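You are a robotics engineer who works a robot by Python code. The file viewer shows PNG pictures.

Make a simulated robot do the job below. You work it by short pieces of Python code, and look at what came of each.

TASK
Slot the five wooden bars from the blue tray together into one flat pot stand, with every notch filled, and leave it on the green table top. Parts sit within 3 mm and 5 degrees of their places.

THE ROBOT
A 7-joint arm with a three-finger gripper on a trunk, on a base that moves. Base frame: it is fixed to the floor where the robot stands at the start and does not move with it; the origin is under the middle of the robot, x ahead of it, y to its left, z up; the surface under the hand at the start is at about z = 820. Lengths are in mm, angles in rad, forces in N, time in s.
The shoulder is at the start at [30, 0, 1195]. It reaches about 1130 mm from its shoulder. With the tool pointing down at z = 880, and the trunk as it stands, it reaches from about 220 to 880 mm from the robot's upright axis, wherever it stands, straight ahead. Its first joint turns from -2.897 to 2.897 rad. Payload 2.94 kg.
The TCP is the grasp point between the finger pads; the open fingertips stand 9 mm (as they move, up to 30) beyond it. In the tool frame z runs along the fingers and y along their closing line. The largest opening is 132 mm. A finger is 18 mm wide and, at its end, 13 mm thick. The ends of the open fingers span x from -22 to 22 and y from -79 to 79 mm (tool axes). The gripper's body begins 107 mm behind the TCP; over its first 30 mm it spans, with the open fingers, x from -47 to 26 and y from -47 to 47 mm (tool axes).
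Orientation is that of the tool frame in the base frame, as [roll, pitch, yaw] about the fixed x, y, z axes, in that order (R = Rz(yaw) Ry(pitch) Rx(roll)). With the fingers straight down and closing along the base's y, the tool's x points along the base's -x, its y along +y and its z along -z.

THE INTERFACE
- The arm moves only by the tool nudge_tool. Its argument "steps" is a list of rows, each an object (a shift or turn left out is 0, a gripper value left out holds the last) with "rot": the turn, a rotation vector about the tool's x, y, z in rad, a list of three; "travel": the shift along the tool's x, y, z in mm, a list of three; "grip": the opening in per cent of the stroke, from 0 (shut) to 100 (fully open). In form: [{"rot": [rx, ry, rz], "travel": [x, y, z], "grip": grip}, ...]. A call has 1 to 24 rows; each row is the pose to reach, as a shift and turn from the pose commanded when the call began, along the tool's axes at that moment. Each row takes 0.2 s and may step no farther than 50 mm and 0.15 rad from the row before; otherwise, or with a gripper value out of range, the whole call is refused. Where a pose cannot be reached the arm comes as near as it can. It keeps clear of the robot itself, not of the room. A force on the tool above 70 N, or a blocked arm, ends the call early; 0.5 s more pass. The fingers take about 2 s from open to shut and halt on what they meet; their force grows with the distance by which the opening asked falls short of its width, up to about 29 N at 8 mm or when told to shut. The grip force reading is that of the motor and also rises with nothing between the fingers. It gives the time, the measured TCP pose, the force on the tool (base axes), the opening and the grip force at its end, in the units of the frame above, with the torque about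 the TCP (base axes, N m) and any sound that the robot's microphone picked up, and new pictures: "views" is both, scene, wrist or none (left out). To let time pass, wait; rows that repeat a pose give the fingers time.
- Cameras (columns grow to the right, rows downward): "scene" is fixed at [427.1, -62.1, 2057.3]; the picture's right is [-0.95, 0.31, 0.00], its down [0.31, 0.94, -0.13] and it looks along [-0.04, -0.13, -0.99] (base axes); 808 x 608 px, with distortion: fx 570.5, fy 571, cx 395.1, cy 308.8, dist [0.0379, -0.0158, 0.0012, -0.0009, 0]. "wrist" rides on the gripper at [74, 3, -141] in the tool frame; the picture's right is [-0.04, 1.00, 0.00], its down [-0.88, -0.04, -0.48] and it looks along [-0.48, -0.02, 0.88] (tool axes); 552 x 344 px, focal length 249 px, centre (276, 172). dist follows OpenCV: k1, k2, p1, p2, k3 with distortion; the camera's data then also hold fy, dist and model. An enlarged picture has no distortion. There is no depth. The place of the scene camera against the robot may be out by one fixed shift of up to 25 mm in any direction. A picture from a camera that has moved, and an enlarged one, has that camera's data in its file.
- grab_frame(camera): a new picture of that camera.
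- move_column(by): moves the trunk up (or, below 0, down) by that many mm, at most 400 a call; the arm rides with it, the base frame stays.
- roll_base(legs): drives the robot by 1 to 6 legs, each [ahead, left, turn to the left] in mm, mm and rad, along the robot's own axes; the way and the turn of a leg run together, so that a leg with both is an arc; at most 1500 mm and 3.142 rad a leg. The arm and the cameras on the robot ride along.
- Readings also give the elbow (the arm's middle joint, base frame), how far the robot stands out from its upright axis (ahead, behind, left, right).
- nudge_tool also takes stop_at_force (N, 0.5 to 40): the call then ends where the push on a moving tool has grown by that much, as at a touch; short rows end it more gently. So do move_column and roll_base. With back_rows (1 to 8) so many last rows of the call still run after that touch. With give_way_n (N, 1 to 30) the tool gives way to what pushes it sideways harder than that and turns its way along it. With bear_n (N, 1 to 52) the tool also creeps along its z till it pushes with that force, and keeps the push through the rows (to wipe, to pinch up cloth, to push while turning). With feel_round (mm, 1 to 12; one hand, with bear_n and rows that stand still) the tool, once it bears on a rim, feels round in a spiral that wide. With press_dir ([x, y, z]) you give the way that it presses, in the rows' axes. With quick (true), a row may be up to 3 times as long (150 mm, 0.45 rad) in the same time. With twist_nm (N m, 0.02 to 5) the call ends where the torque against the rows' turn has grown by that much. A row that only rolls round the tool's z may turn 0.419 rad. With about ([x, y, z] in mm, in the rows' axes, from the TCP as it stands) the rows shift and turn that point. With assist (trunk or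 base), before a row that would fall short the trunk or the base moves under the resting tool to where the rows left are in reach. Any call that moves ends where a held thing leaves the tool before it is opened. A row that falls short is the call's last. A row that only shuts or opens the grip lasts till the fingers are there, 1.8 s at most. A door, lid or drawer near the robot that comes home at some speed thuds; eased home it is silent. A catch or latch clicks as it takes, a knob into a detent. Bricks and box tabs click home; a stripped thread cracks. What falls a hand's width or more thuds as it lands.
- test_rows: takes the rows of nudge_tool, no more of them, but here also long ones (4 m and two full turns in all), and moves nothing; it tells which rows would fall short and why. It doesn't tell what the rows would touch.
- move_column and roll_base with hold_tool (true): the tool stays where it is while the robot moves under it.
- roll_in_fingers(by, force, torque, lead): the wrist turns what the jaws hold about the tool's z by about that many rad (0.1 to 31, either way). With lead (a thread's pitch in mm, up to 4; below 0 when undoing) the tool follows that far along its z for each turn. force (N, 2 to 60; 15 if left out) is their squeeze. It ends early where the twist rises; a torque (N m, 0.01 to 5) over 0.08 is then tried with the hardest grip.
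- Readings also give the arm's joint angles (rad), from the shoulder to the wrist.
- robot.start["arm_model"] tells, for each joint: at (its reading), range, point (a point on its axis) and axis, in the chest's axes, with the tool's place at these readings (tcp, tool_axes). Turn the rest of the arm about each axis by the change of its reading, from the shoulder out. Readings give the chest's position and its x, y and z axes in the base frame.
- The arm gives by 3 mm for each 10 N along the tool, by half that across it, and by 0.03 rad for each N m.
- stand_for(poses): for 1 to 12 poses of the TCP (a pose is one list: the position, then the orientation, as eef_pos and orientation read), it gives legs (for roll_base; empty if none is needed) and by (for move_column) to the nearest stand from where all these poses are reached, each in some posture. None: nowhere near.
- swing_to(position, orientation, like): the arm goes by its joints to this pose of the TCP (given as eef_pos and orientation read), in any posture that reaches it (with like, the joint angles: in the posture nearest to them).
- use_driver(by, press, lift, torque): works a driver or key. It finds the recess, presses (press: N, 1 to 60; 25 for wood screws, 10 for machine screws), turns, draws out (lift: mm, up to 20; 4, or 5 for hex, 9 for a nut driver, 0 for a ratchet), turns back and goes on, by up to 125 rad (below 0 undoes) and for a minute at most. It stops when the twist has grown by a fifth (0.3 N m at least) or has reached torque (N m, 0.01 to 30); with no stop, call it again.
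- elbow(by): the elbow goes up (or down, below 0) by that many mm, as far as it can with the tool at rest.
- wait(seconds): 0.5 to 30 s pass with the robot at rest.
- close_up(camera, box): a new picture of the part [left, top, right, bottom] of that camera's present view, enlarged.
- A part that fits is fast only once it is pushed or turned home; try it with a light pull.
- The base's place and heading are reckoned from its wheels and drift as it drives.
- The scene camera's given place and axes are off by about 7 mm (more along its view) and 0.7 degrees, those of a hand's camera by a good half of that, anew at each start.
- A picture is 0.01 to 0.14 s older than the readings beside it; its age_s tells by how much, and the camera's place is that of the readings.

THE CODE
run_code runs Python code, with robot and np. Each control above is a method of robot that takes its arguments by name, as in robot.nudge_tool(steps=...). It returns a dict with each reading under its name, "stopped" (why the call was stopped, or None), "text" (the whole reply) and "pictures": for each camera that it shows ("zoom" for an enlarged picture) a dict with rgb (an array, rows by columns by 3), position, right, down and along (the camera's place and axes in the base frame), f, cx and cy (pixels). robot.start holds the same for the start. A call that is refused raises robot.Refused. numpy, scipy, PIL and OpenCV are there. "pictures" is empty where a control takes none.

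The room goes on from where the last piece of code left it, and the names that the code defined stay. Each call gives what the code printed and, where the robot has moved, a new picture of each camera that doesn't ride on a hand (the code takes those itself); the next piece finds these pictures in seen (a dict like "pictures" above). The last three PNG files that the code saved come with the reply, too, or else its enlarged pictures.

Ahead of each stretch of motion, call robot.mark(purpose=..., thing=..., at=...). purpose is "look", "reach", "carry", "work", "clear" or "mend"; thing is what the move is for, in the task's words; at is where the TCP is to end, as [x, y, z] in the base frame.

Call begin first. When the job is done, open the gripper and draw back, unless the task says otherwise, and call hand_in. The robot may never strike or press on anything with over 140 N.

Request:
begin()

```text
The code runs in /workdir/runs/start0.
clock: 0.0
eef_pos: [146.6, -475.4, 1112.3]
orientation: [3.139, -0.001, 3.141]
ft_force: [0.7, -0.3, -0.3]
moment: [-0.02, -0.01, 0.02]
width: 132.2
gripper_force: 0.1
joint angles: [1.332, -0.038, 0.524, 1.73, 0.0, 0.927, -1.332]
elbow: [61.7, -128.1, 1595.1]
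trunk travel left (down, up): [-259.0, 281.0]
robot x, y, heading: [-1.6, -0.2, -0.002]
stands out: [270.0, 270.0, 270.0, 565.0]
chest position: [2.1, -3.9, 1193.4]
chest axes: [[1.0, 0.0, -0.0013], [0.0, 1.0, 0.0021], [0.0013, -0.0021, 1.0]]
at 0 s; pictures: scene
```

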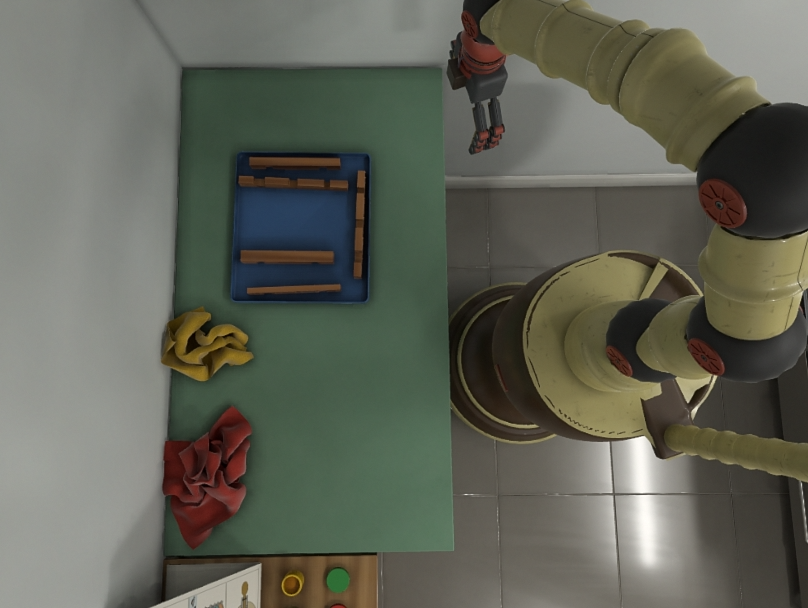

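```python
print(robot.start.keys())
print(robot.start['arm_model'])
s=robot.start['pictures']['scene']
print({k:v for k,v in s.items() if k!='rgb'})
from PIL import Image
r=robot.close_up(camera='scene',box=[215,140,395,315])
print(r['text'])
z=r['pictures']['zoom']; print({k:v for k,v in z.items() if k!='rgb'}, z['rgb'].shape)
Image.fromarray(z['rgb']).save('z0.png')
r=robot.grab_frame(camera='wrist'); w=r['pictures']['wrist']; Image.fromarray(w['rgb']).save('w0.png')
print(r['text']); print({k:v for k,v in w.items() if k!='rgb'})
```

```text
dict_keys(['stopped', 'text', 'clock', 'eef_pos', 'orientation', 'ft_force', 'moment', 'width', 'gripper_force', 'joint angles', 'elbow', 'trunk travel left (down, up)', 'robot x, y, heading', 'stands out', 'chest position', 'chest axes', 'pictures', 'arm_model'])
{'at': [1.33221, -0.0384, 0.52325, 1.72927, -0.00017, 0.92642, -1.33221], 'range': [[-2.86234, 2.86234], [-1.46608, 2.05949], [-0.45379, 1.65806], [0.03491, 2.56563], [-2.86234, 2.86234], [-2.00713, 2.00713], [-3.00197, 3.00197]], 'point': [[28.7, 2.2, -176.9], [28.5, 2.6, 1.1], [26.2, 11.4, 224.5], [59.3, -125.2, 403.3], [90.2, -252.2, 357.7], [143.5, -470.8, 189.8], [143.6, -471.1, 119.8]], 'axis': [[0.0013, -0.0021, -1.0], [0.9717, 0.2363, 0.0007], [0.9717, 0.2363, 0.0007], [0.9717, 0.2363, 0.0007], [0.1898, -0.7788, -0.5979], [0.9717, 0.2363, 0.0006], [0.0014, -0.0033, -1.0]], 'slides': [False, False, False, False, False, False, False], 'tcp': [143.9, -471.7, -78.2], 'tool_axes': [[-1.0, -0.0001, -0.0014], [-0.0001, 1.0, -0.0033], [0.0014, -0.0033, -1.0]]}
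{'position': array([ 427.1,  -62.1, 2057.3]), 'right': array([-0.9492,  0.3147,  0.    ]), 'down': array([ 0.3119,  0.9408, -0.1325]), 'along': array([-0.0417, -0.1257, -0.9912]), 'f': 570.5, 'cx': 395.1, 'cy': 308.8, 'fy': 571.0, 'dist': array([ 0.0379, -0.0158,  0.0012, -0.0009,  0.    ]), 'model': 'radial', 'age_s': 0.033}
3.49 times; it has an f, cx and cy of its own
{'position': array([ 427.1,  -62.1, 2057.3]), 'right': array([-0.9492,  0.3147,  0.    ]), 'down': array([ 0.3119,  0.9408, -0.1325]), 'along': array([-0.0417, -0.1257, -0.9912]), 'f': 1991.8, 'cx': 717.0, 'cy': 587.6, 'age_s': 0.033} (609, 808, 3)
taken
{'position': array([  72.3, -473.5, 1251.9]), 'right': array([4.290e-02, 9.991e-01, 9.000e-04]), 'down': array([ 0.8798, -0.0381,  0.4738]), 'along': array([ 0.4734, -0.0195, -0.8806]), 'f': 248.8, 'cx': 276.0, 'cy': 172.0, 'age_s': 0.05}
at 0 s; pictures: z0.png, w0.png
```

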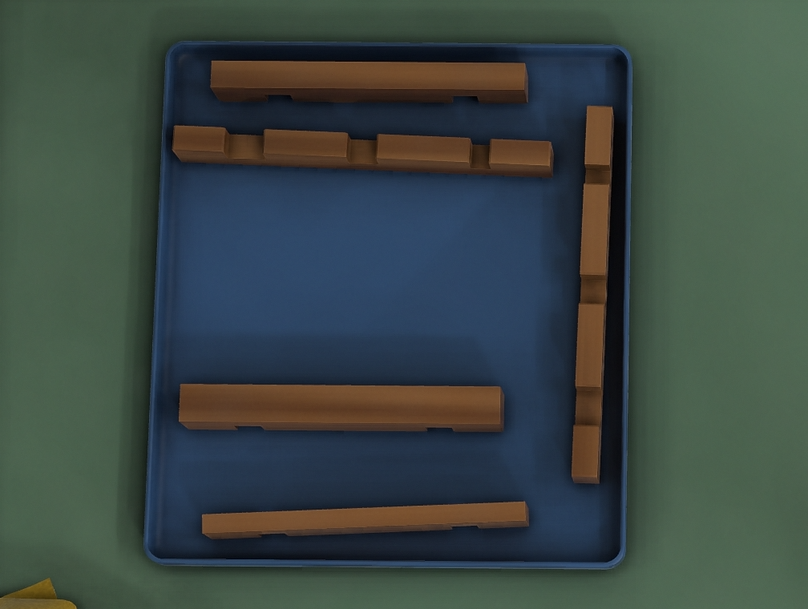

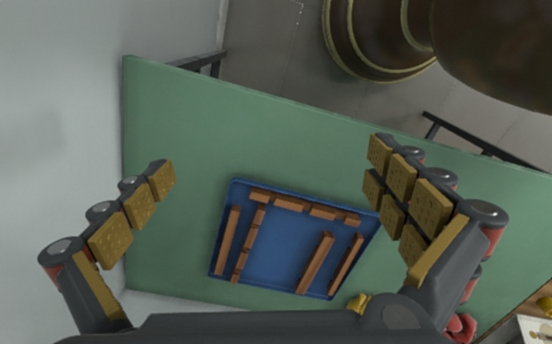

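```python
Z={}
for n,b in dict(a=[228,145,363,200],b=[228,240,363,305],c=[320,165,400,285]).items():
    r=robot.close_up(camera='scene',box=b); z=r['pictures']['zoom']; Z[n]=z
    print(r['text'],z['f'],z['cx'],z['cy'],z['rgb'].shape)
    Image.fromarray(z['rgb']).save(f'z{n}.png')
```

```text
6.01 times; it has an f, cx and cy of its own 3431.0 1000.0 1121.2 (609, 808, 3)
6.01 times; it has an f, cx and cy of its own 3431.0 1001.0 522.7 (609, 808, 3)
5.09 times; it has an f, cx and cy of its own 2904.1 582.2 730.1 (609, 808, 3)
at 0 s; pictures: za.png, zb.png, zc.png
```

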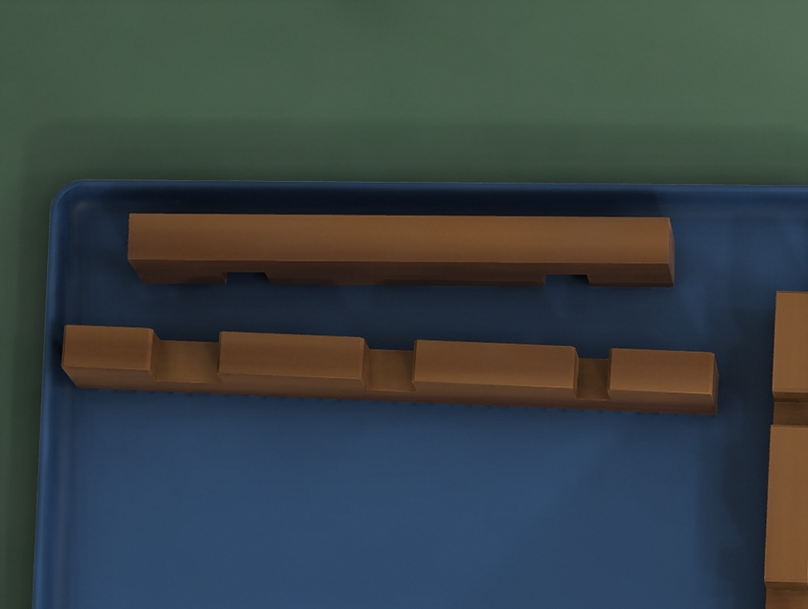

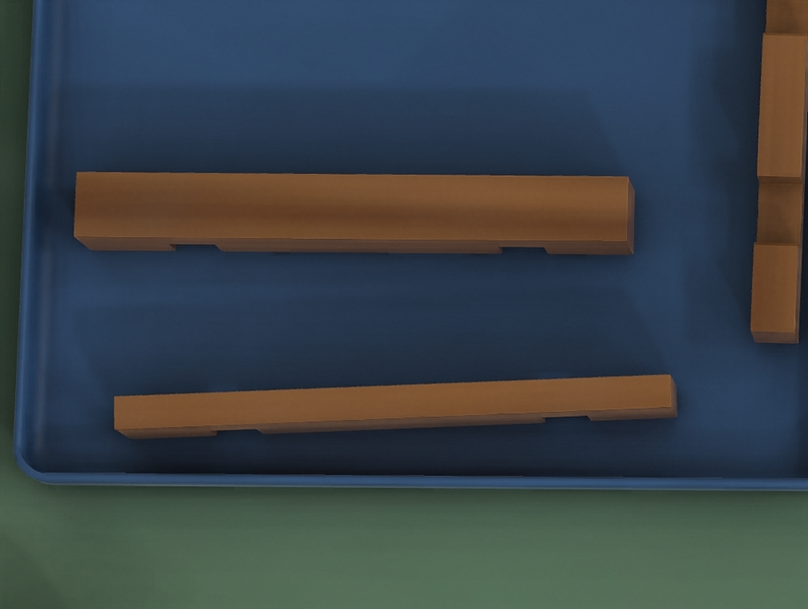

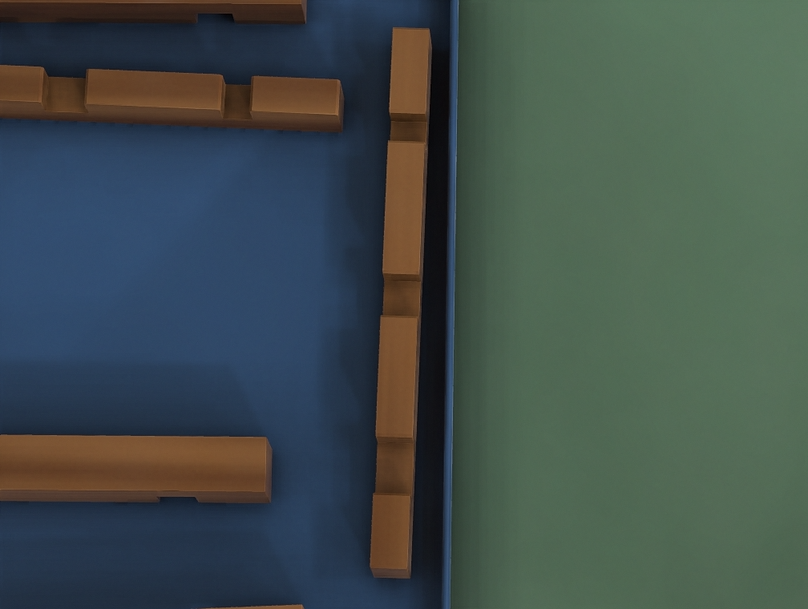

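```python
import cv2
from scipy.spatial.transform import Rotation as Rot
np.set_printoptions(precision=2,suppress=True,linewidth=160)
def ray(c,u,v):
    if 'dist' in c:
        K=np.array([[c['f'],0,c['cx']],[0,c['fy'],c['cy']],[0,0,1]])
        x,y=cv2.undistortPoints(np.array([[[u,v]]],float),K,np.array(c['dist']))[0,0]
    else: x=(u-c['cx'])/c['f']; y=(v-c['cy'])/c['f']
    d=np.array(c['along'])+x*np.array(c['right'])+y*np.array(c['down'])
    return np.array(c['position'],float),d/np.linalg.norm(d)
def bp(c,u,v,z):
    o,d=ray(c,u,v); return o+d*(z-o[2])/d[2]
def proj(c,P):
    q=np.array(P,float)-c['position']; x=q@c['right']/(q@c['along']); y=q@c['down']/(q@c['along'])
    return np.stack([c['cx']+c['f']*x,c['cy']+c['f']*y],-1)
def tri(obs):
    A=np.zeros((3,3));b=np.zeros(3)
    R=[ray(*o) for o in obs]
    for o,d in R:
        M=np.eye(3)-np.outer(d,d);A+=M;b+=M@o
    P=np.linalg.solve(A,b)
    return P,[np.linalg.norm(np.cross(P-o,d)) for o,d in R]
r=robot.close_up(camera='wrist',box=[195,170,395,305]); W0=r['pictures']['zoom']; print(r['text'],{k:v for k,v in W0.items() if k!='rgb'},W0['rgb'].shape)
Image.fromarray(W0['rgb']).resize((W0['rgb'].shape[1]*2,W0['rgb'].shape[0]*2),Image.LANCZOS).save('w0z.png')
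zt=850
top={'M':('a',[(129.5,213.5),(670,218),(668.5,264),(128,260)]),
 'L1':('a',[(65,325),(714,352),(712,394.5),(62,367)]),
 'W':('b',[(77,172),(630,177),(628,241),(74.5,236)]),
 'N':('b',[(114.5,396.5),(671,375),(672,404.5),(114.5,428)]),
 'L2':('c',[(393,28.5),(429.5,29),(406.5,569),(370,568)])}
for k,(n,pp) in top.items():
    P=np.array([bp(Z[n],*p,zt) for p in pp]); print(k,P[:,:2].tolist(),[round(np.linalg.norm(P[i]-P[(i+1)%4]),1) for i in range(4)],P.mean(0))
S=robot.start['pictures']['scene']
for p in [(182,68),(441,68),(453,550),(164,555)]: print(bp(S,*p,820))
print(tri([(S,441,68),(w,123,55)]),tri([(S,182,68),(w,125,290)]))
```

```text
2.55 times; it has an f, cx and cy of its own {'position': array([  72.3, -473.5, 1251.9]), 'right': array([0.04, 1.  , 0.  ]), 'down': array([ 0.88, -0.04,  0.47]), 'along': array([ 0.47, -0.02, -0.88]), 'f': 634.0, 'cx': 227.6, 'cy': 5.1, 'age_s': 0.05} (344, 552, 3)
M [[574.3423019563917, -635.9105521515313], [386.0568589004555, -571.6615677223955], [391.92524604346, -554.9958697248339], [579.9167874878199, -618.9386625939676]] [np.float64(198.9), np.float64(17.7), np.float64(198.6), np.float64(17.9)] [ 483.06 -595.38  850.  ]
L1 [[608.8537004920356, -602.3427974296932], [386.28866381891936, -517.7144718993509], [391.89475100108734, -502.5599272423712], [614.3800632922955, -587.3251436241602]] [np.float64(238.1), np.float64(16.2), np.float64(238.1), np.float64(16.0)] [ 500.35 -552.49  850.  ]
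W [[651.9088930954797, -440.73706901756776], [463.5372896090269, -376.34505914460067], [471.2919290487051, -354.1662853766765], [659.360432953366, -418.4480398428766]] [np.float64(199.1), np.float64(23.5), np.float64(198.8), np.float64(23.5)] [ 561.52 -397.42  850.  ]
N [[662.2147645687579, -357.8479057439356], [471.40943604558686, -302.78749283542527], [474.3012654864457, -292.4991185927389], [665.4259210096795, -346.9240212752894]] [np.float64(198.6), np.float64(10.7), np.float64(198.7), np.float64(11.4)] [ 568.34 -325.01  850.  ]
L2 [[357.60639271775574, -532.199341683335], [342.6601434383582, -527.0060190045465], [425.1674314144616, -303.75496563789284], [439.6756948540844, -309.017553437615]] [np.float64(15.8), np.float64(238.0), np.float64(15.4), np.float64(237.8)] [ 391.28 -417.99  850.  ]
[ 663.44 -901.94  820.  ]
[  98.14 -717.19  820.  ]
[419.1  292.96 820.  ]
[982.6  113.49 820.  ]
(array([  86.6 , -739.72,  776.08]), [np.float64(0.6392561503392774), np.float64(0.6392561503393605)]) (array([ 667.18, -916.04,  800.09]), [np.float64(0.4999370209405558), np.float64(0.49993702094023595)])
at 0 s; pictures: w0z.png
```

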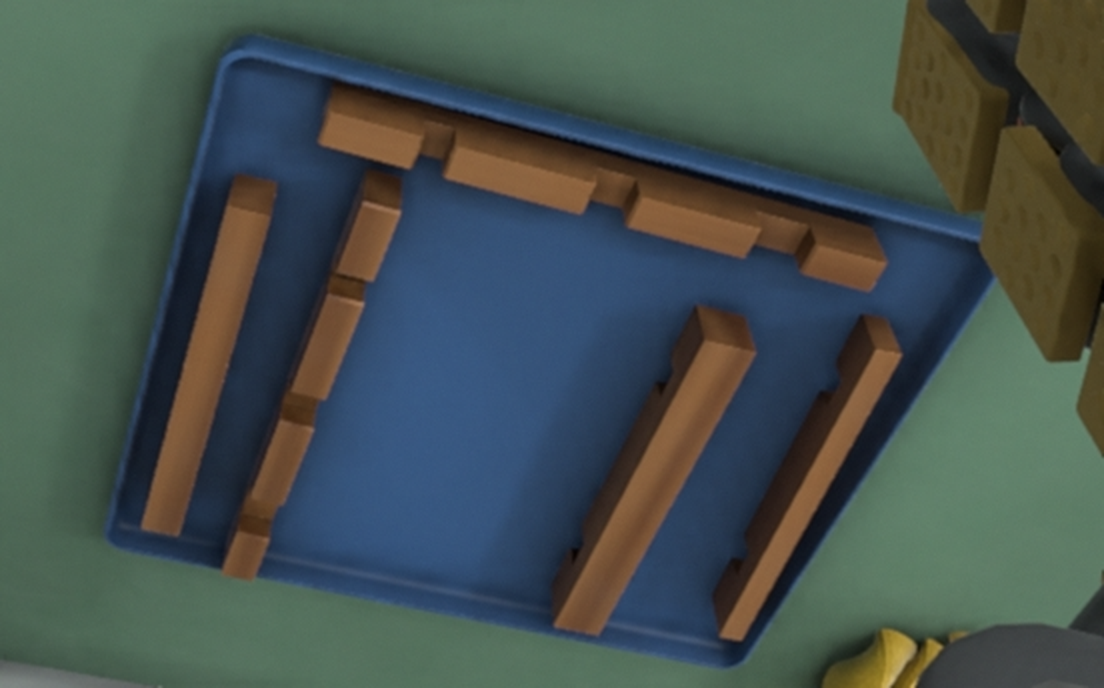

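```python
wp={'M':[(141,529),(226,208),(271,213),(182,535)],
'L1':[(222,574),(360,204),(401,211),(254,580)],
'W':[(556,628),(702,342),(755,350),(599,634)],
'N':[(719,638),(875,349),(901,354),(743,641)],
'L2':[(319,143),(325,110),(886,261),(873,291)]}
for k in wp:
    n,pp=top[k]
    for p,q in zip(pp,wp[k]):
        P,e=tri([(Z[n],*p),(W0,q[0]/2,q[1]/2)]); print(k,P,np.array(e), bp(W0,q[0]/2,q[1]/2,850))
def crop(img,box,s,name,grid=None):
    im=Image.fromarray(img).crop(box); im=im.resize((im.width*s,im.height*s),Image.BICUBIC)
    a=np.asarray(im).astype(float); a=np.clip(255*(a/ max(a.max(),1))**0.75,0,255).astype(np.uint8)
    Image.fromarray(a).save(name)
crop(Z['a']['rgb'],(40,180,760,440),2,'ca.png')
crop(Z['b']['rgb'],(40,150,760,500),2,'cb.png')
```

```text
M [ 576.83 -646.15  830.26] [0.78 0.78] [ 553.63 -638.86  850.  ]
M [ 385.58 -579.96  832.17] [0.72 0.72] [ 372.6  -576.13  850.  ]
M [ 391.3  -563.2   829.56] [0.13 0.13] [ 375.81 -558.74  850.  ]
M [ 582.39 -627.89  830.29] [0.12 0.12] [ 558.48 -620.56  850.  ]
L1 [ 611.99 -611.88  829.59] [0.37 0.37] [ 586.12 -605.56  850.  ]
L1 [ 385.86 -525.01  832.31] [0.61 0.61] [ 372.96 -523.39  850.  ]
L1 [ 391.31 -509.25  831.31] [0.13 0.13] [ 377.06 -507.54  850.  ]
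L1 [ 617.66 -596.7   829.2 ] [0.31 0.31] [ 591.02 -590.94  850.  ]
W [ 655.16 -446.43  833.43] [0.49 0.49] [ 632.43 -447.91  850.  ]
W [ 464.54 -381.49  834.33] [1.15 1.15] [ 450.57 -385.84  850.  ]
W [ 472.03 -358.49  833.04] [0.25 0.25] [ 456.01 -363.34  850.  ]
W [ 663.05 -424.34  831.83] [0.53 0.53] [ 637.89 -426.9   850.  ]
N [ 665.84 -362.87  833.71] [1.08 1.08] [ 643.52 -368.02  850.  ]
N [ 472.26 -306.33  834.4 ] [0.51 0.51] [ 457.66 -312.95  850.  ]
N [ 474.93 -295.37  835.45] [0.11 0.11] [ 460.95 -301.67  850.  ]
N [ 668.76 -351.1   834.06] [0.44 0.44] [ 646.34 -356.11  850.  ]
L2 [ 356.51 -539.74  830.78] [0.05 0.05] [ 343.56 -536.76  850.  ]
L2 [ 341.42 -535.5   829.68] [0.66 0.66] [ 328.78 -533.11  850.  ]
L2 [ 425.09 -307.12  832.8 ] [0.1 0.1] [ 410.54 -313.88  850.  ]
L2 [ 439.61 -311.77  834.85] [0.41 0.41] [ 425.99 -317.35  850.  ]
at 0 s; pictures: ca.png, cb.png
```

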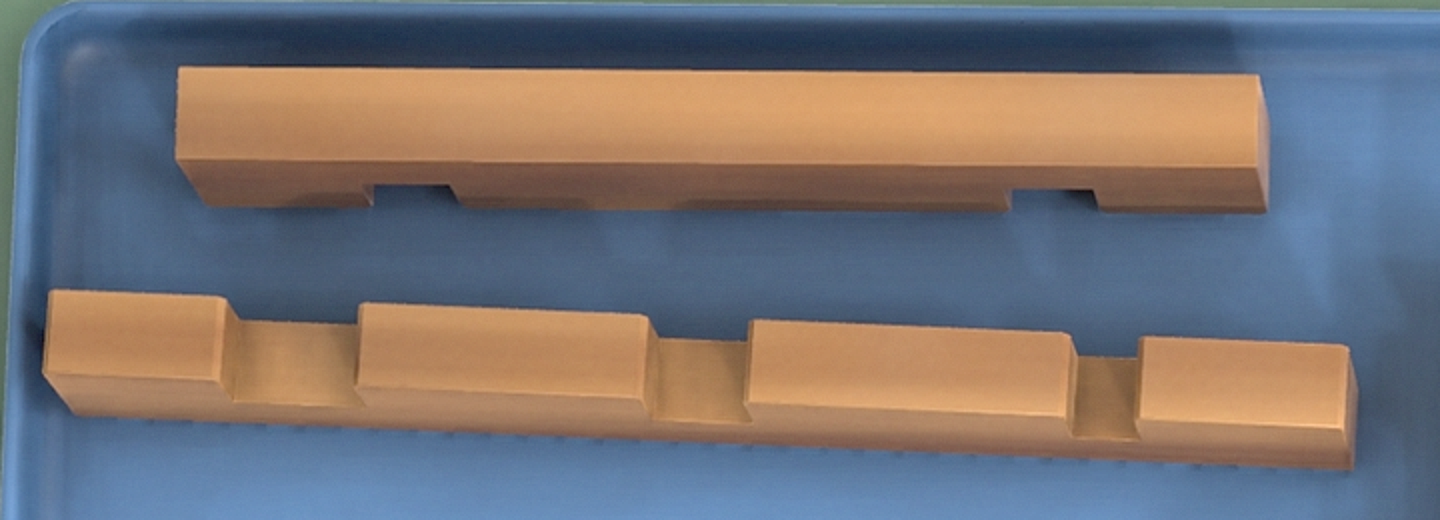

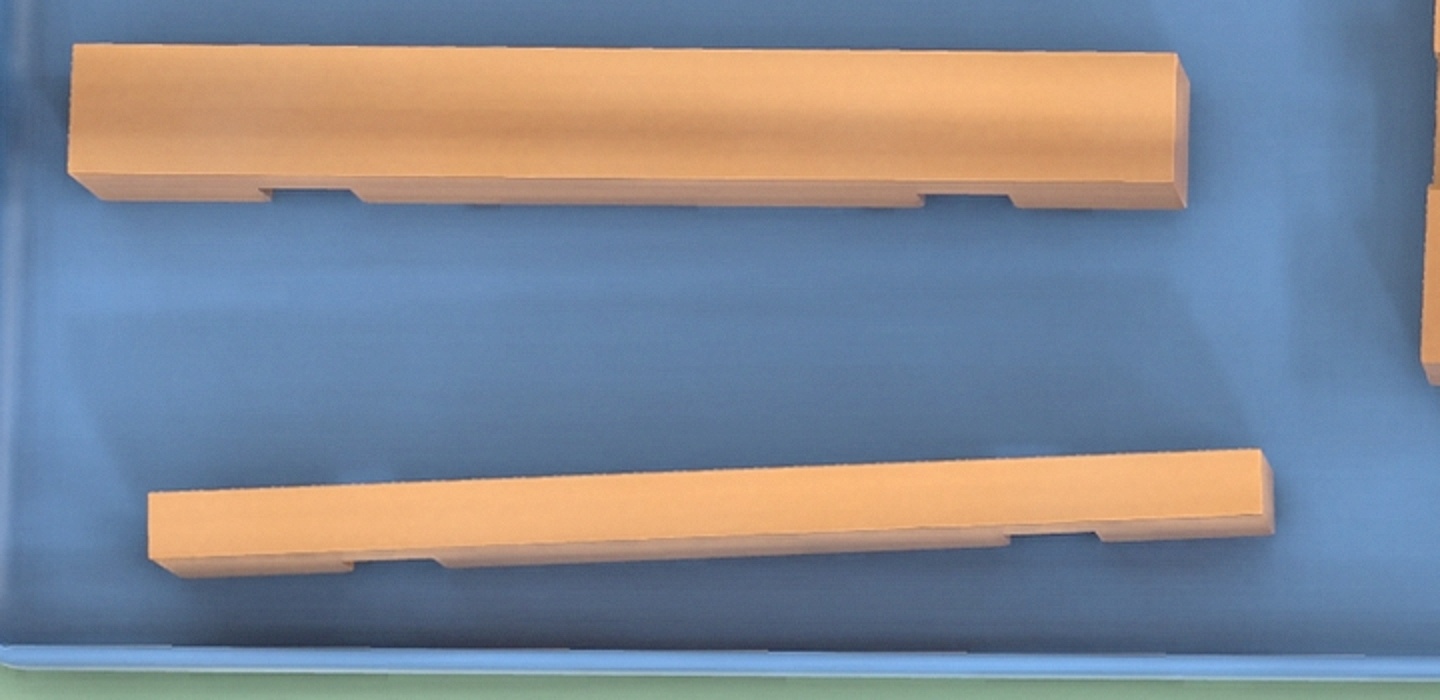

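```python
zt=841
def hgt(c,pt,pb,zt):
    T=bp(c,*pt,zt); o,d=ray(c,*pb)
    t=((T-o)[:2]@d[:2])/(d[:2]@d[:2]); B=o+t*d
    return zt-B[2], np.linalg.norm((B-T)[:2])
A=lambda x,y:(40+x/2-0.25,180+y/2-0.25)
B=lambda x,y:(40+x/2-0.25,150+y/2-0.25)
print(hgt(Z['a'],A(176,158),A(199,206),zt),hgt(Z['a'],A(1257,167),A(1267,213),zt),hgt(Z['a'],A(44,373),A(74,415),zt),hgt(Z['b'],B(68,174),B(101,200),zt))
# long bar notch edges on top
P=np.array([bp(Z['a'],*A(*p),zt) for p in [(44,373),(219,380),(356,387),(643,399),(747,404),(1066,417),(1137,421),(1345,429)]]); print(np.linalg.norm(P-P[0],axis=1))
P=np.array([bp(Z['a'],*A(*p),zt-26) for p in [(199,206),(372,207),(461,208),(1009,211),(1099,212),(1267,213)]]); print(np.linalg.norm(P-P[0],axis=1))
P=np.array([bp(Z['b'],*B(*p),zt-26) for p in [(101,200),(272,202),(362,203),(924,207),(1015,208),(1187,209)]]); print(np.linalg.norm(P-P[0],axis=1))
P=np.array([bp(Z['b'],*B(*p),zt-26) for p in [(180,578),(353,571),(443,568),(1010,545),(1101,541),(1274,534)]]); print(np.linalg.norm(P-P[0],axis=1))
r=robot.close_up(camera='scene',box=[410,40,550,165]); G0=r['pictures']['zoom']; Image.fromarray(G0['rgb']).save('g0.png')
crop(Z['c']['rgb'],(300,10,520,600),2,'cc.png')
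Image.fromarray(w['rgb']).resize((1104,688),Image.LANCZOS).save('w0.png')
```

```text
(np.float64(21.76863808149369), np.float64(1.361445294432734)) (np.float64(22.592915017850828), np.float64(0.2900465428426231)) (np.float64(21.835593380223372), np.float64(0.36542724904053614)) (np.float64(22.5094717167824), np.float64(0.07065279041914815))
[  0.    32.31  57.63 110.6  129.8  188.63 201.73 240.06]
[  0.    32.67  49.48 152.96 169.96 201.68]
[  0.    31.58  48.2  151.97 168.77 200.52]
[  0.    31.69  48.18 152.11 168.8  200.54]
at 0 s; pictures: g0.png, cc.png, w0.png
```

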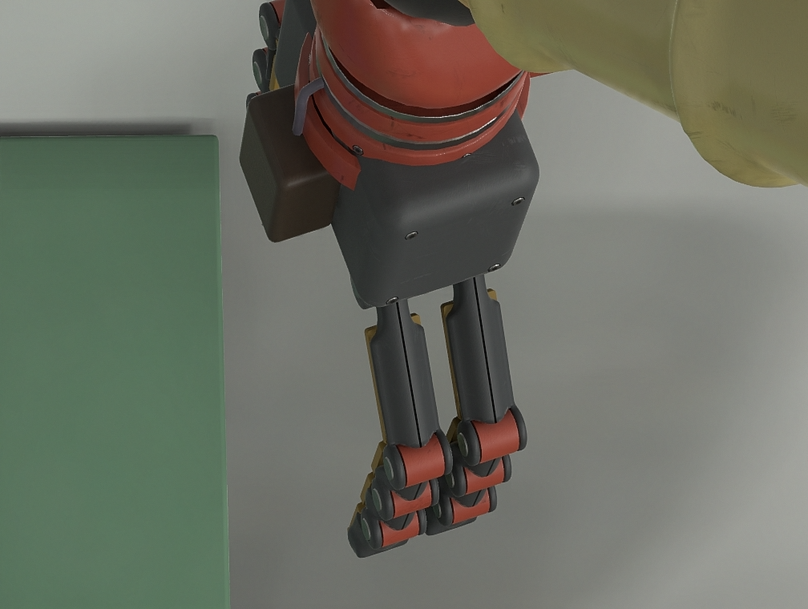

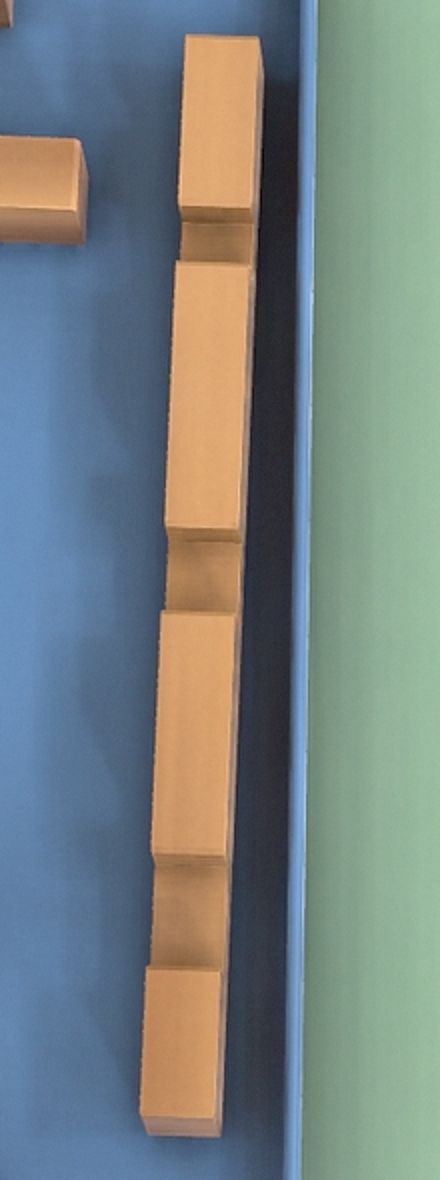

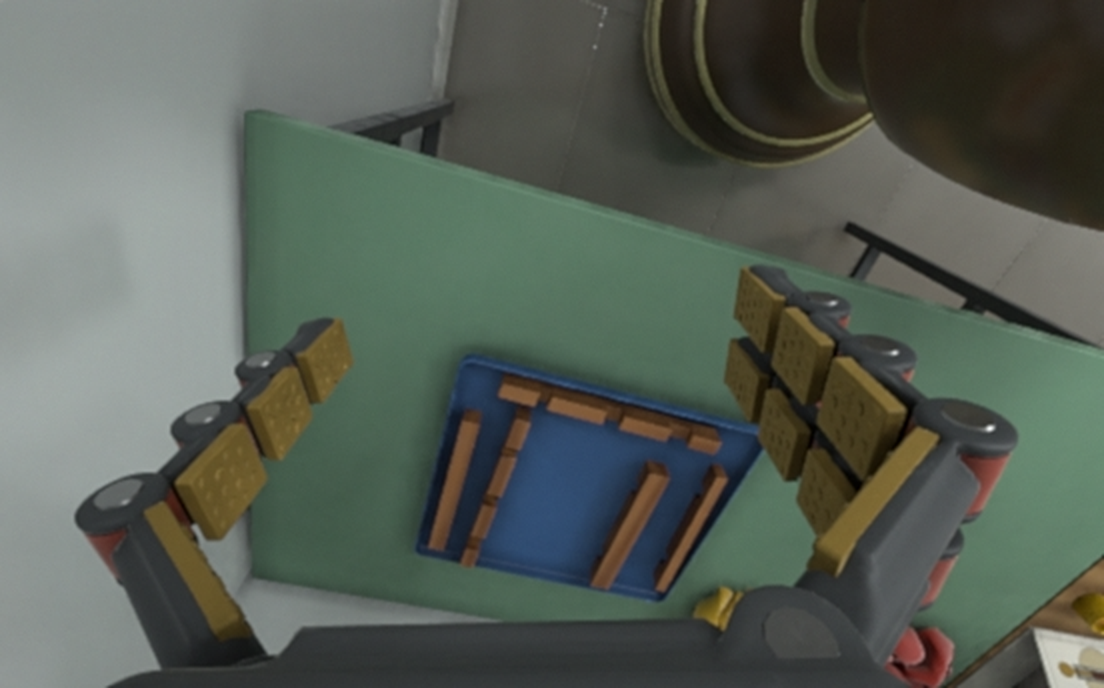

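```python
from scipy.interpolate import CubicSpline, PchipInterpolator
ST={'r':robot.start}
def pose(r=None):
    r=r or ST['r']; return np.array(r['eef_pos'],float),Rot.from_euler('xyz',r['orientation'])
def down(yawdeg): return Rot.from_euler('xyz',[np.pi,0,np.pi+np.radians(yawdeg)])
def show(r):
    p,R=pose(r); e=(R*down(0).inv()).as_euler('ZYX',degrees=True)
    print('t',r['clock'],'p',p,'yaw/tilt',e,'F',r['ft_force'],'M',r['moment'],'w',r['width'],'gf',r['gripper_force'],'stop',r['stopped'])
def to_rows(seq):
    p0,R0=pose(); rows=[]
    for p,R,g in seq:
        d={'travel':R0.inv().apply(np.array(p)-p0).tolist(),'rot':(R0.inv()*R).as_rotvec().tolist()}
        if g is not None: d['grip']=float(np.clip(g/132.*100,0,100))
        rows.append(d)
    return rows
def path(pts,R1=None,g=None,step=42,rstep=0.125,rad=45,rspan=(0,1),nmin=2,gfrom=0):
    p0,R0=pose(); R1=R0 if R1 is None else R1
    Q=[p0]+[np.array(p,float) for p in pts]; D=[Q[0]]
    for i in range(1,len(Q)-1):
        a,b,c=Q[i-1],Q[i],Q[i+1]; la=np.linalg.norm(b-a); lc=np.linalg.norm(c-b)
        s=b+(a-b)/la*min(rad,la*0.5); e=b+(c-b)/lc*min(rad,lc*0.5)
        for t in np.linspace(0,1,12): D.append((1-t)**2*s+2*t*(1-t)*b+t*t*e)
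    D.append(Q[-1]); D=np.array(D); s=np.r_[0,np.cumsum(np.linalg.norm(np.diff(D,axis=0),axis=1)+1e-9)]
    rv=(R0.inv()*R1).as_rotvec()
    for n in range(nmin,25):
        t=np.arange(0,n+1)/n; u=0.35*t+0.65*(3*t*t-2*t**3)
        ur=np.clip((u-rspan[0])/(rspan[1]-rspan[0]),0,1)
        if np.diff(u).max()*s[-1]<=step and np.diff(ur).max()*np.linalg.norm(rv)<=rstep: break
    return [(np.array([np.interp(a*s[-1],s,D[:,k]) for k in range(3)]),R0*Rot.from_rotvec(rv*b),g if a>=gfrom else None) for a,b in zip(u[1:],ur[1:])]
LOG=[]
def run(seq,**k):
    r=robot.nudge_tool(steps=to_rows(seq),**k); ST['r']=r; LOG.append(r); show(r); return r
WV=[]
def wshot(name='w.png',tag=''):
    c=robot.grab_frame(camera='wrist')['pictures']['wrist']; c['pose']=pose(); c['tag']=tag; WV.append(c)
    Image.fromarray(c['rgb']).resize((1104,688),Image.LANCZOS).save(name); return c
def wzoom(box,name=None,s=2):
    c=robot.close_up(camera='wrist',box=box)['pictures']['zoom']; c['pose']=pose()
    if name: Image.fromarray(c['rgb']).resize((552*s,344*s),Image.LANCZOS).save(name)
    return c
def szoom(box,name=None):
    c=robot.close_up(camera='scene',box=box)['pictures']['zoom']
    if name: Image.fromarray(c['rgb']).save(name)
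    return c
W0['pose']=pose(); w['pose']=pose()
F0=[wzoom([110,140,210,230]),wzoom([340,120,440,220])]
dirv=lambda a:np.array([np.cos(np.radians(a)),np.sin(np.radians(a)),0])
tgt=np.array([497,-560,960.])-30*dirv(-20.85)
seq=path([[400,-535,1040],tgt],down(-20.85),g=28,rad=100)
print(len(seq),robot.test_rows(steps=to_rows(seq))['text'])
robot.mark(purpose='reach',thing='first long wooden bar',at=[float(tgt[0]),float(tgt[1]),850])
r=run(seq); print(r['text']); print(tgt)
c=wshot(tag='overL1')
```

```text
12 every row is in reach
t 3.6 p [ 467.4 -548.4  962.7] yaw/tilt [-20.89  -0.06   0.15] F [0.2, 0.8, 0.2] M [0.01, 0.0, 0.01] w 28.6 gf 0.0 stop None
clock: 3.6
eef_pos: [467.4, -548.4, 962.7]
orientation: [3.139, 0.001, 2.777]
ft_force: [0.2, 0.8, 0.2]
moment: [0.01, 0.0, 0.01]
width: 28.6
gripper_force: 0.0
joint angles: [0.899, 0.606, 0.452, 1.164, 0.003, 0.915, -0.538]
elbow: [242.5, -269.3, 1453.3]
joints allow a turn about the tool's z of: [3.491, -2.443]
trunk travel left (down, up): [-259.0, 281.0]
robot x, y, heading: [-1.6, -0.2, -0.002]
stands out: [532.0, 270.0, 270.0, 614.0]
chest position: [4.4, -5.2, 1194.2]
chest axes: [[1.0, 0.0, -0.0039], [0.0, 1.0, 0.0034], [0.0039, -0.0034, 1.0]]
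[ 468.96 -549.32  960.  ]
at 4 s; pictures: scene, w.png
```

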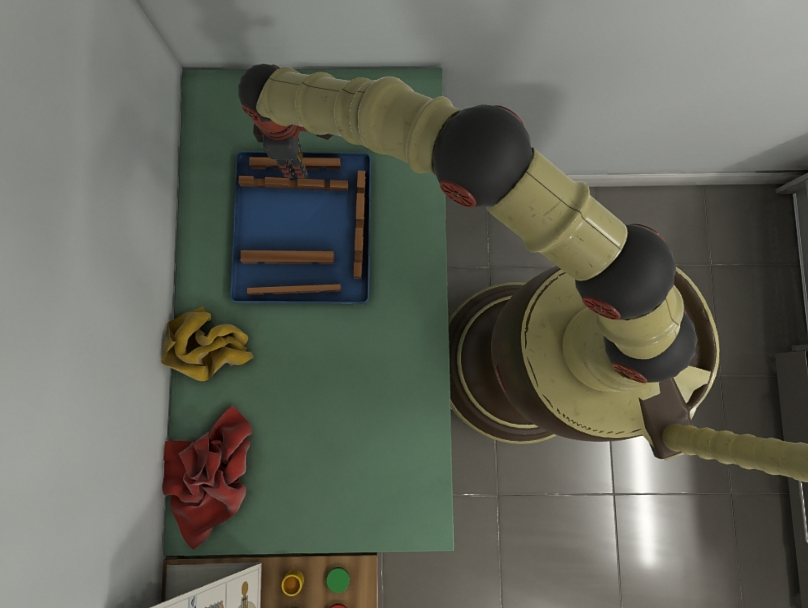

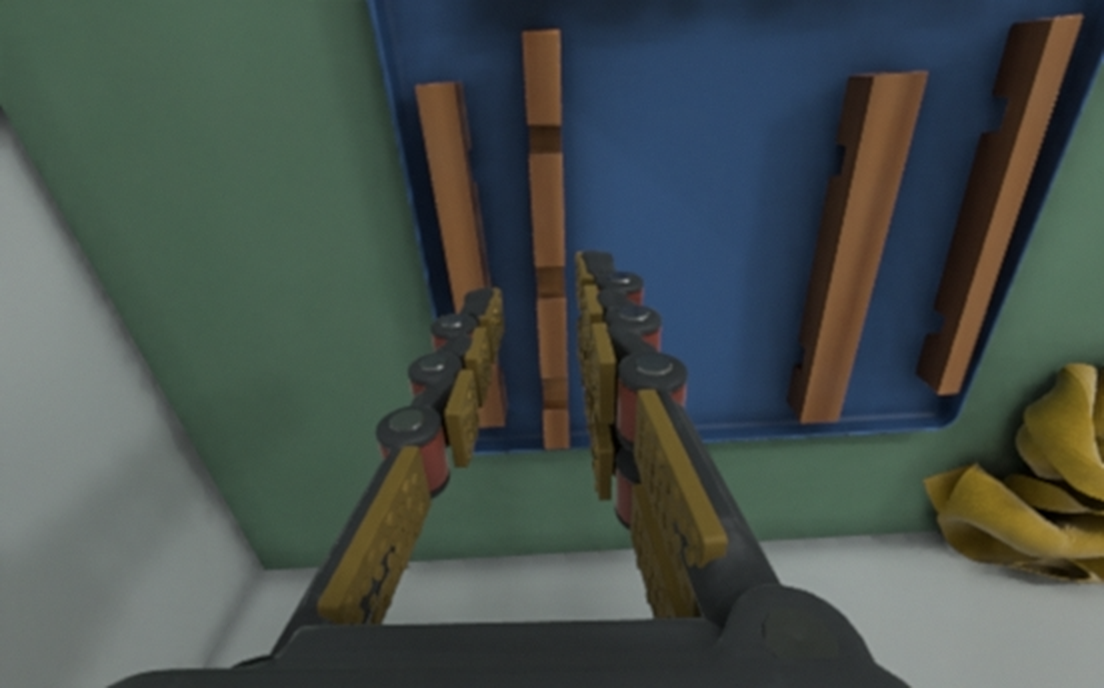

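```python
from scipy.optimize import least_squares
from scipy.ndimage import map_coordinates, gaussian_filter
H=22.
GEO={'L1':(240,16,[(-75,12.6),(0,18.6),(75,24.6)],1),'L2':(240,16,[(-75,12.6),(0,18.6),(75,24.6)],1),
     'N':(200,12,[(-60,16.6),(60,16.6)],-1),'M':(200,18,[(-60,16.6),(60,16.6)],-1),'W':(200,24,[(-60,16.6),(60,16.6)],-1)}
def boxes(k):
    L,Wd,N,up=GEO[k]; xs=[-L/2]+[c+s*n/2 for c,n in N for s in(-1,1)]+[L/2]
    out=[(-L/2,L/2,-H,-H/2) if up>0 else (-L/2,L/2,-H/2,0)]
    for i in range(0,len(xs),2): out.append((xs[i],xs[i+1],-H,0))
    return [np.array([[x,y,z] for x in b[:2] for y in(-Wd/2,Wd/2) for z in b[2:]]) for b in out]
def edges(k):
    L,Wd,N,up=GEO[k]; zo,zc=(0,-H) if up>0 else (-H,0)
    pr=[(-L/2,zc),(-L/2,zo)]
    for c,n in N: pr+=[(c-n/2,zo),(c-n/2,-H/2),(c+n/2,-H/2),(c+n/2,zo)]
    pr+=[(L/2,zo),(L/2,zc)]; E=[]
    for i,(x,z) in enumerate(pr):
        x2,z2=pr[(i+1)%len(pr)]
        E+=[((x,y,z),(x2,y,z2)) for y in(-Wd/2,Wd/2)]+[((x,-Wd/2,z),(x,Wd/2,z))]
    return np.array(E,float)
def samples(k):
    P=[];D=[]
    for a,b in edges(k):
        l=np.linalg.norm(b-a); n=max(5,int(l/5))
        for t in np.linspace(2/l,1-2/l,n): P.append(a+(b-a)*t); D.append((b-a)/l)
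    return np.array(P),np.array(D)
def place(b,P):  # b = x,y,ztop,yaw[,pitch,roll] deg
    b=list(b)+[0,0]; return Rot.from_euler('ZYX',b[3:6],degrees=True).apply(P)+np.array(b[:3])
def corr(c,e):  # camera error in the camera's frame: shift mm, turn deg
    M=np.array([c['right'],c['down'],c['along']],float).T; U,_,Vt=np.linalg.svd(M); M=U@Vt
    M2=M@Rot.from_rotvec(np.radians(e[3:6])).as_matrix()
    return dict(position=np.array(c['position'])+M@e[:3],right=M2[:,0],down=M2[:,1],along=M2[:,2],f=c['f'],cx=c['cx'],cy=c['cy'],rgb=c['rgb'])
def find_edges(c,bars,rng,only=None):
    img=gaussian_filter(c['rgb'].astype(float),(0.7,0.7,0)); h,wd=img.shape[:2]
    mask=np.zeros((h,wd),np.uint8)
    for k,b in bars.items():
        for bx in boxes(k):
            Pw=place(b,bx)
            if ((Pw-c['position'])@c['along']).min()<20: continue
            q=np.clip(proj(c,Pw),-2e4,2e4); cv2.fillConvexPoly(mask,cv2.convexHull((q*16).astype(np.int32)),1,shift=4)
    out=[]; ts=np.arange(-rng-5,rng+5.01,0.5)
    for k,b in bars.items():
        if only and k not in only: continue
        P,D=samples(k); q=proj(c,place(b,P)); d=proj(c,place(b,P+D))-q
        for Pi,qi,di in zip(P,q,d):
            if not(rng+6<qi[0]<wd-rng-7 and rng+6<qi[1]<h-rng-7): continue
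            n=np.array([-di[1],di[0]])/np.linalg.norm(di)
            m=lambda t:mask[int(round(qi[1]+n[1]*t)),int(round(qi[0]+n[0]*t))]
            if m(2)==m(-2): continue
            if m(2): n=-n
            if m(5) or not m(-5): continue
            xy=qi+ts[:,None]*n; col=np.stack([map_coordinates(img[...,j],[xy[:,1],xy[:,0]],order=1) for j in range(3)],1)
            R_,G_,B_=col.T+1; wood=(R_>1.3*G_)&(R_<2.3*G_)&(G_>0.98*B_); bg=(G_>1.15*R_)|(B_>1.35*R_)
            s=R_-1.1*G_; g=s[:-2]-s[2:]
            cand=[i for i in range(8,len(ts)-9) if wood[i-7] and bg[i+8] and s[i]>=0>s[i+1]]
            if not cand: continue
            i=min(cand,key=lambda i:abs(ts[i]))
            a,bb=col[i-7]**1.0,col[i+8]**1.0; al=((col[i-7:i+9]-bb)@(a-bb))/((a-bb)@(a-bb))
            t=ts[i-7]+np.trapezoid(np.clip(al,-0.1,1.1),dx=0.5) if hasattr(np,'trapezoid') else ts[i-7]+np.trapz(np.clip(al,-0.1,1.1),dx=0.5)
            out.append((k,Pi,qi+t*n,n))
    return out
def overlay(c,bars,name,s=2,obs=None):
    im=cv2.resize(c['rgb'],None,fx=s,fy=s,interpolation=cv2.INTER_CUBIC); im=(255*(im/255.)**0.7).astype(np.uint8)
    f=lambda q:tuple(int(v) for v in np.clip((q+0.5)*s-0.5,-3e4,3e4)*16)
    for k,b in bars.items():
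        for e in edges(k):
            q=proj(c,place(b,e)); cv2.line(im,f(q[0]),f(q[1]),(255,255,0),1,cv2.LINE_AA,4)
    for o in obs or []: cv2.circle(im,f(o[2]),24,(255,0,0),-1,cv2.LINE_AA,4)
    Image.fromarray(im).save(name)
V1=[wzoom(b) for b in ([170,0,370,125],[170,115,370,240],[352,0,552,125],[352,110,552,235])]
F1=wzoom([215,105,335,180],'f1.png')
G1=szoom([225,100,360,201],'g1.png')
# coarse start from hand-picked corners
BARS={'M':[483,-597,840,-18.8],'L1':[500,-555,840,-20.85],'W':[561,-400,840,-18.9],'N':[568,-327,840,-16],'L2':[391,-420,840,69.8]}
w1={'M':[None,(416,85),(456,82),None],'L1':[(544,449),(523,31),(560,29),(569,448)],'W':[(801,423),(874,74),(928,70),(839,421)],'N':[(939,395),(1055,17),(1084,14),(958,393)]}
def corners(k):
    L,Wd=GEO[k][:2]
    if k=='L2': return np.array([[-L/2,-Wd/2,0],[-L/2,Wd/2,0],[L/2,Wd/2,0],[L/2,-Wd/2,0]])
    return np.array([[L/2,-Wd/2,0],[-L/2,-Wd/2,0],[-L/2,Wd/2,0],[L/2,Wd/2,0]])
names=list(BARS)
def res0(x):
    es,ew,z=x[:6],x[6:12],x[12]; out=[es/[15,15,15,.7,.7,.7],ew/[3,3,4,.4,.4,.4]]
    for i,k in enumerate(names):
        b=x[13+3*i:16+3*i]; P=place([b[0],b[1],z,b[2]],corners(k))
        out.append(((proj(corr(Z[top[k][0]],es),P)-top[k][1])/1.0).ravel())
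        out.append(((proj(corr(W0,ew),P)-np.array(wp[k])/2)/1.0).ravel())
        for Pi,q in zip(P,w1.get(k,[])):
            if q: out.append((proj(corr(WV[0],ew),Pi)-np.array(q)/2)/0.6)
    return np.concatenate(out)
x0=np.r_[np.zeros(12),840,np.array([[b[0],b[1],b[3]] for b in BARS.values()]).ravel()]
so=least_squares(res0,x0); x=so.x; print(x[:6],x[6:12],x[12],x[13:].reshape(-1,3),np.std(so.fun))
print(np.sqrt(np.diag(np.linalg.inv(so.jac.T@so.jac))))
ES,EW=x[:6].copy(),x[6:12].copy()
for i,k in enumerate(names): b=x[13+3*i:16+3*i]; BARS[k]=[b[0],b[1],x[12],b[2]]
cc=corr(V1[2],EW); overlay(cc,BARS,'o.png',obs=find_edges(cc,BARS,6))
```

```text
[-3.61 -6.27 -3.39 -0.22  0.27  0.16] [ 4.86 -0.41  0.05 -0.48 -0.29 -0.33] 842.6420782014152 [[ 479.75 -599.76  -18.92]
 [ 497.21 -556.81  -21.  ]
 [ 559.51 -401.13  -18.91]
 [ 566.69 -328.11  -16.17]
 [ 387.79 -421.35   69.6 ]] 0.7137183217656707
[6.19 5.31 4.28 0.23 0.23 0.19 1.55 2.68 3.69 0.07 0.12 0.18 3.69 2.42 1.7  0.22 2.53 1.73 0.2  2.97 1.89 0.2  3.18 1.91 0.2  2.91 1.58 0.21]
at 4 s; pictures: f1.png, g1.png, o.png
```

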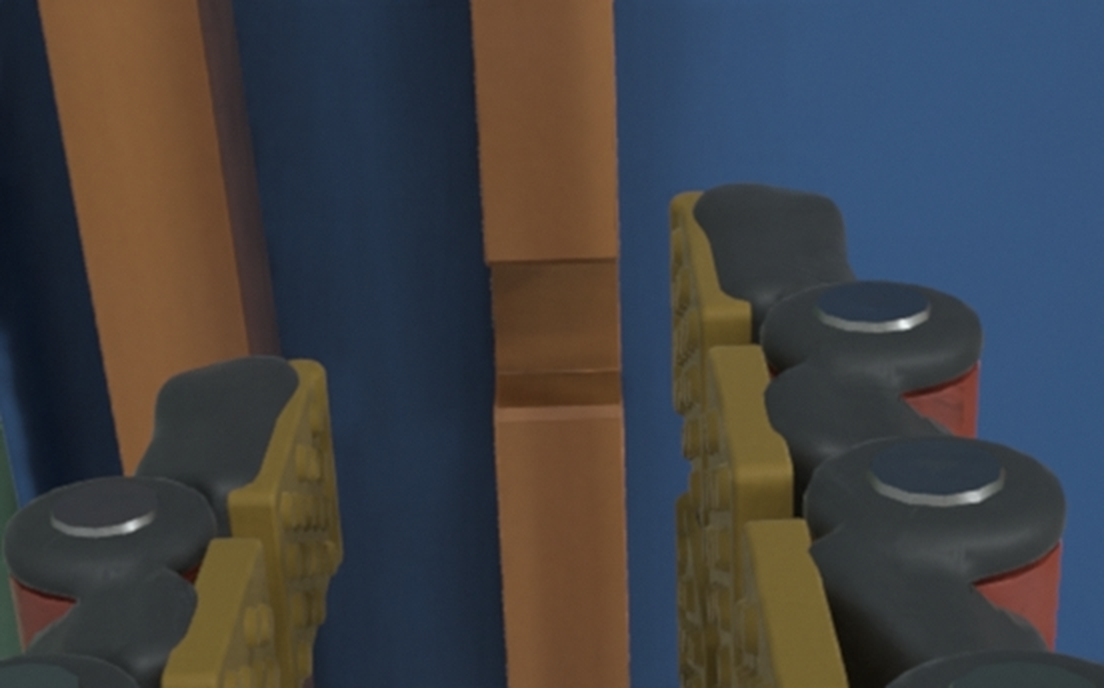

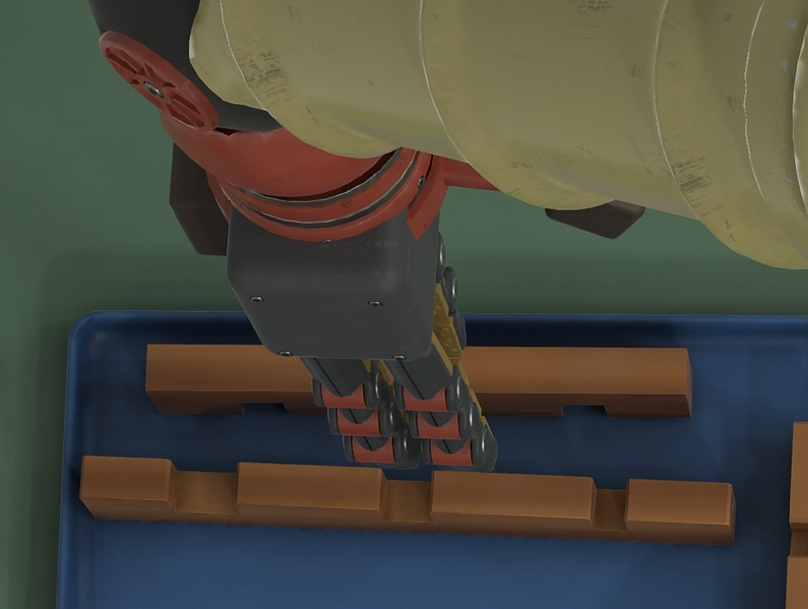

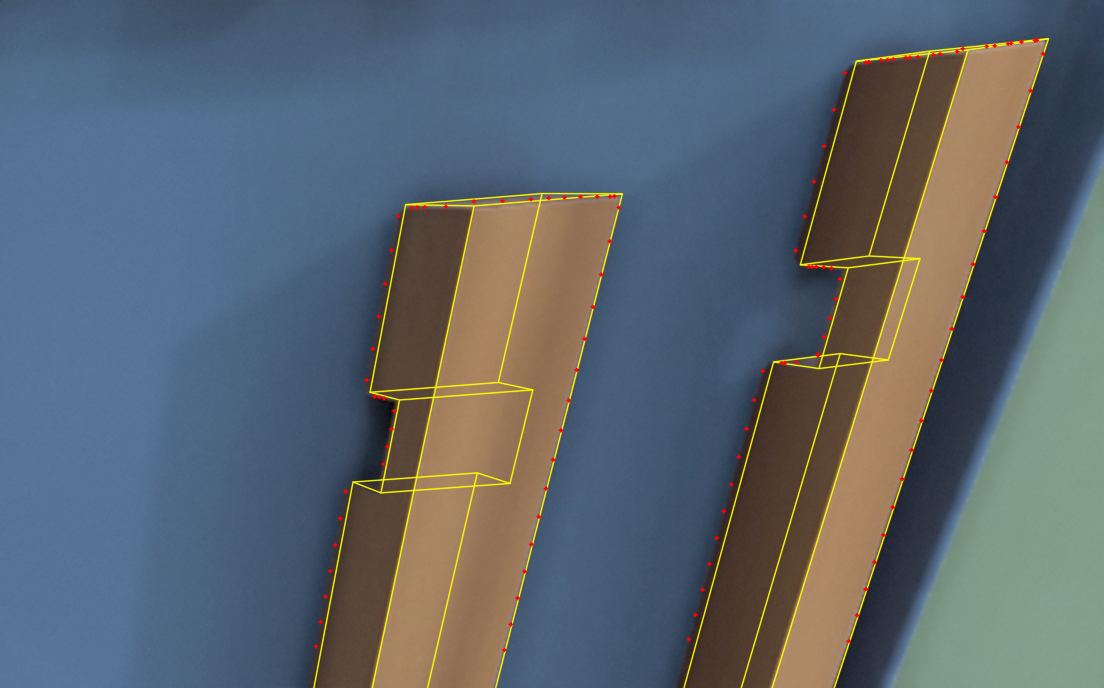

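```python
def tool_cam(c,e):
    cc=corr(c,e); p,R=c['pose']; Ri=R.inv()
    return dict(cc,position=Ri.apply(cc['position']-p),right=Ri.apply(cc['right']),down=Ri.apply(cc['down']),along=Ri.apply(cc['along']))
def hit(c,uv,ax,val):
    o,d=ray(c,uv[0]/2-.25,uv[1]/2-.25); return o+d*(val-o[ax])/d[ax]
def finger_res(ew,tip):
    c=tool_cam(F1,ew)
    l=np.mean([hit(c,q,2,tip)[1] for q in[(326,380),(341,545)]]); r_=np.mean([hit(c,q,2,tip)[1] for q in[(670,210),(674,405),(677,510),(680,680)]])
    a=hit(c,(310,361),2,tip)[0]; b=hit(c,(685,193),2,tip)[0]; a2=hit(c,(338,566),2,tip)[0]; b2=hit(c,(678,414),2,tip)[0]
    return l,r_,a,a2,b,b2
for tip in(24,27,30): print(tip,np.array(finger_res(EW,tip)),np.array(finger_res(np.zeros(6),tip)))
H=24.
views=[('s',Z['a']),('s',Z['b']),('s',Z['c']),('w',W0)]+[('w',v) for v in V1]
def pack(ob):
    return {k:(np.array([o[1] for o in ob if o[0]==k]),np.array([o[2] for o in ob if o[0]==k]),np.array([o[3] for o in ob if o[0]==k])) for k in set(o[0] for o in ob)}
x=np.r_[ES,EW,842,np.array([[b[0],b[1],b[3]] for b in BARS.values()]).ravel(),1,0,0,1]
for it in range(3):
    OB=[pack(find_edges(corr(c,ES if t=='s' else EW),BARS,5 if it==0 else 3)) for t,c in views]
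    def res(x):
        es,ew,z=x[:6],x[6:12],x[12]; f=finger_res(ew,28)
        out=[es/[15,15,15,.7,.7,.7],ew/[3,3,4,.4,.4,.4],[(f[0]+f[1])/2/0.3,(x[31]-1)/0.01]]
        for (t,c),ob in zip(views,OB):
            cc=corr(c,es if t=='s' else ew)
            for k,(P,q,n) in ob.items():
                i=names.index(k); b=x[13+3*i:16+3*i]
                out.append((((proj(cc,place([b[0],b[1],z,b[2]],P*[1,1,x[28]]*x[31]))-q)*n).sum(1)+x[29 if t=='s' else 30])/1.0)
        return np.concatenate(out)
    so=least_squares(res,x,loss='soft_l1',x_scale='jac'); x=so.x
    ES,EW=x[:6].copy(),x[6:12].copy()
    for i,k in enumerate(names): b=x[13+3*i:16+3*i]; BARS[k]=[b[0],b[1],x[12],b[2]]
print(x[:6],x[6:12],x[12],x[13:28].reshape(-1,3),'H',x[28]*H,x[29:31],x[31]*100,np.std(so.fun),len(so.fun))
print(np.sqrt(np.diag(np.linalg.inv(so.jac.T@so.jac))))
for tip in(24,27,30): print(tip,np.array(finger_res(EW,tip)))
cc=corr(Z['a'],ES); overlay(cc,BARS,'o.png',obs=find_edges(cc,BARS,3))
cc=corr(F1,EW); overlay(cc,BARS,'o2.png')
cc=corr(W0,EW); overlay(cc,BARS,'o3.png')
```

```text
24 [-13.26  13.83   6.51 -11.45  18.96   1.04] [-17.01   9.99   7.95  -9.89  20.18   2.35]
27 [-13.67  13.92   5.28 -13.01  17.95  -0.29] [-17.4   10.09   6.75 -11.41  19.2    1.04]
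30 [-14.08  14.     4.05 -14.57  16.95  -1.63] [-17.8   10.2    5.55 -12.94  18.22  -0.26]
[-1.02 -7.17 -0.24 -0.25  0.16  0.31] [ 4.5  -1.67  0.1  -0.58 -0.28 -0.24] 842.7486948302 [[ 478.47 -600.16  -19.05]
 [ 496.19 -557.12  -21.19]
 [ 558.93 -401.87  -19.1 ]
 [ 566.1  -328.89  -16.31]
 [ 387.03 -421.62   69.49]] H 23.609690453353167 [-0.17  0.29] 99.6786546842595 0.7052234485569394 2098
[4.94 2.14 4.12 0.09 0.09 0.2  0.59 3.18 3.73 0.02 0.1  0.18 3.75 2.76 1.22 0.2  2.91 1.28 0.2  3.45 1.49 0.2  3.7  1.52 0.2  3.35 0.95 0.2  0.   0.06 0.04
 0.  ]
24 [-13.47  13.53   7.58 -10.34  19.95   2.08]
27 [-13.88  13.62   6.34 -11.9   18.94   0.74]
30 [-14.29  13.7    5.11 -13.47  17.93  -0.6 ]
at 4 s; pictures: o.png, o2.png, o3.png
```

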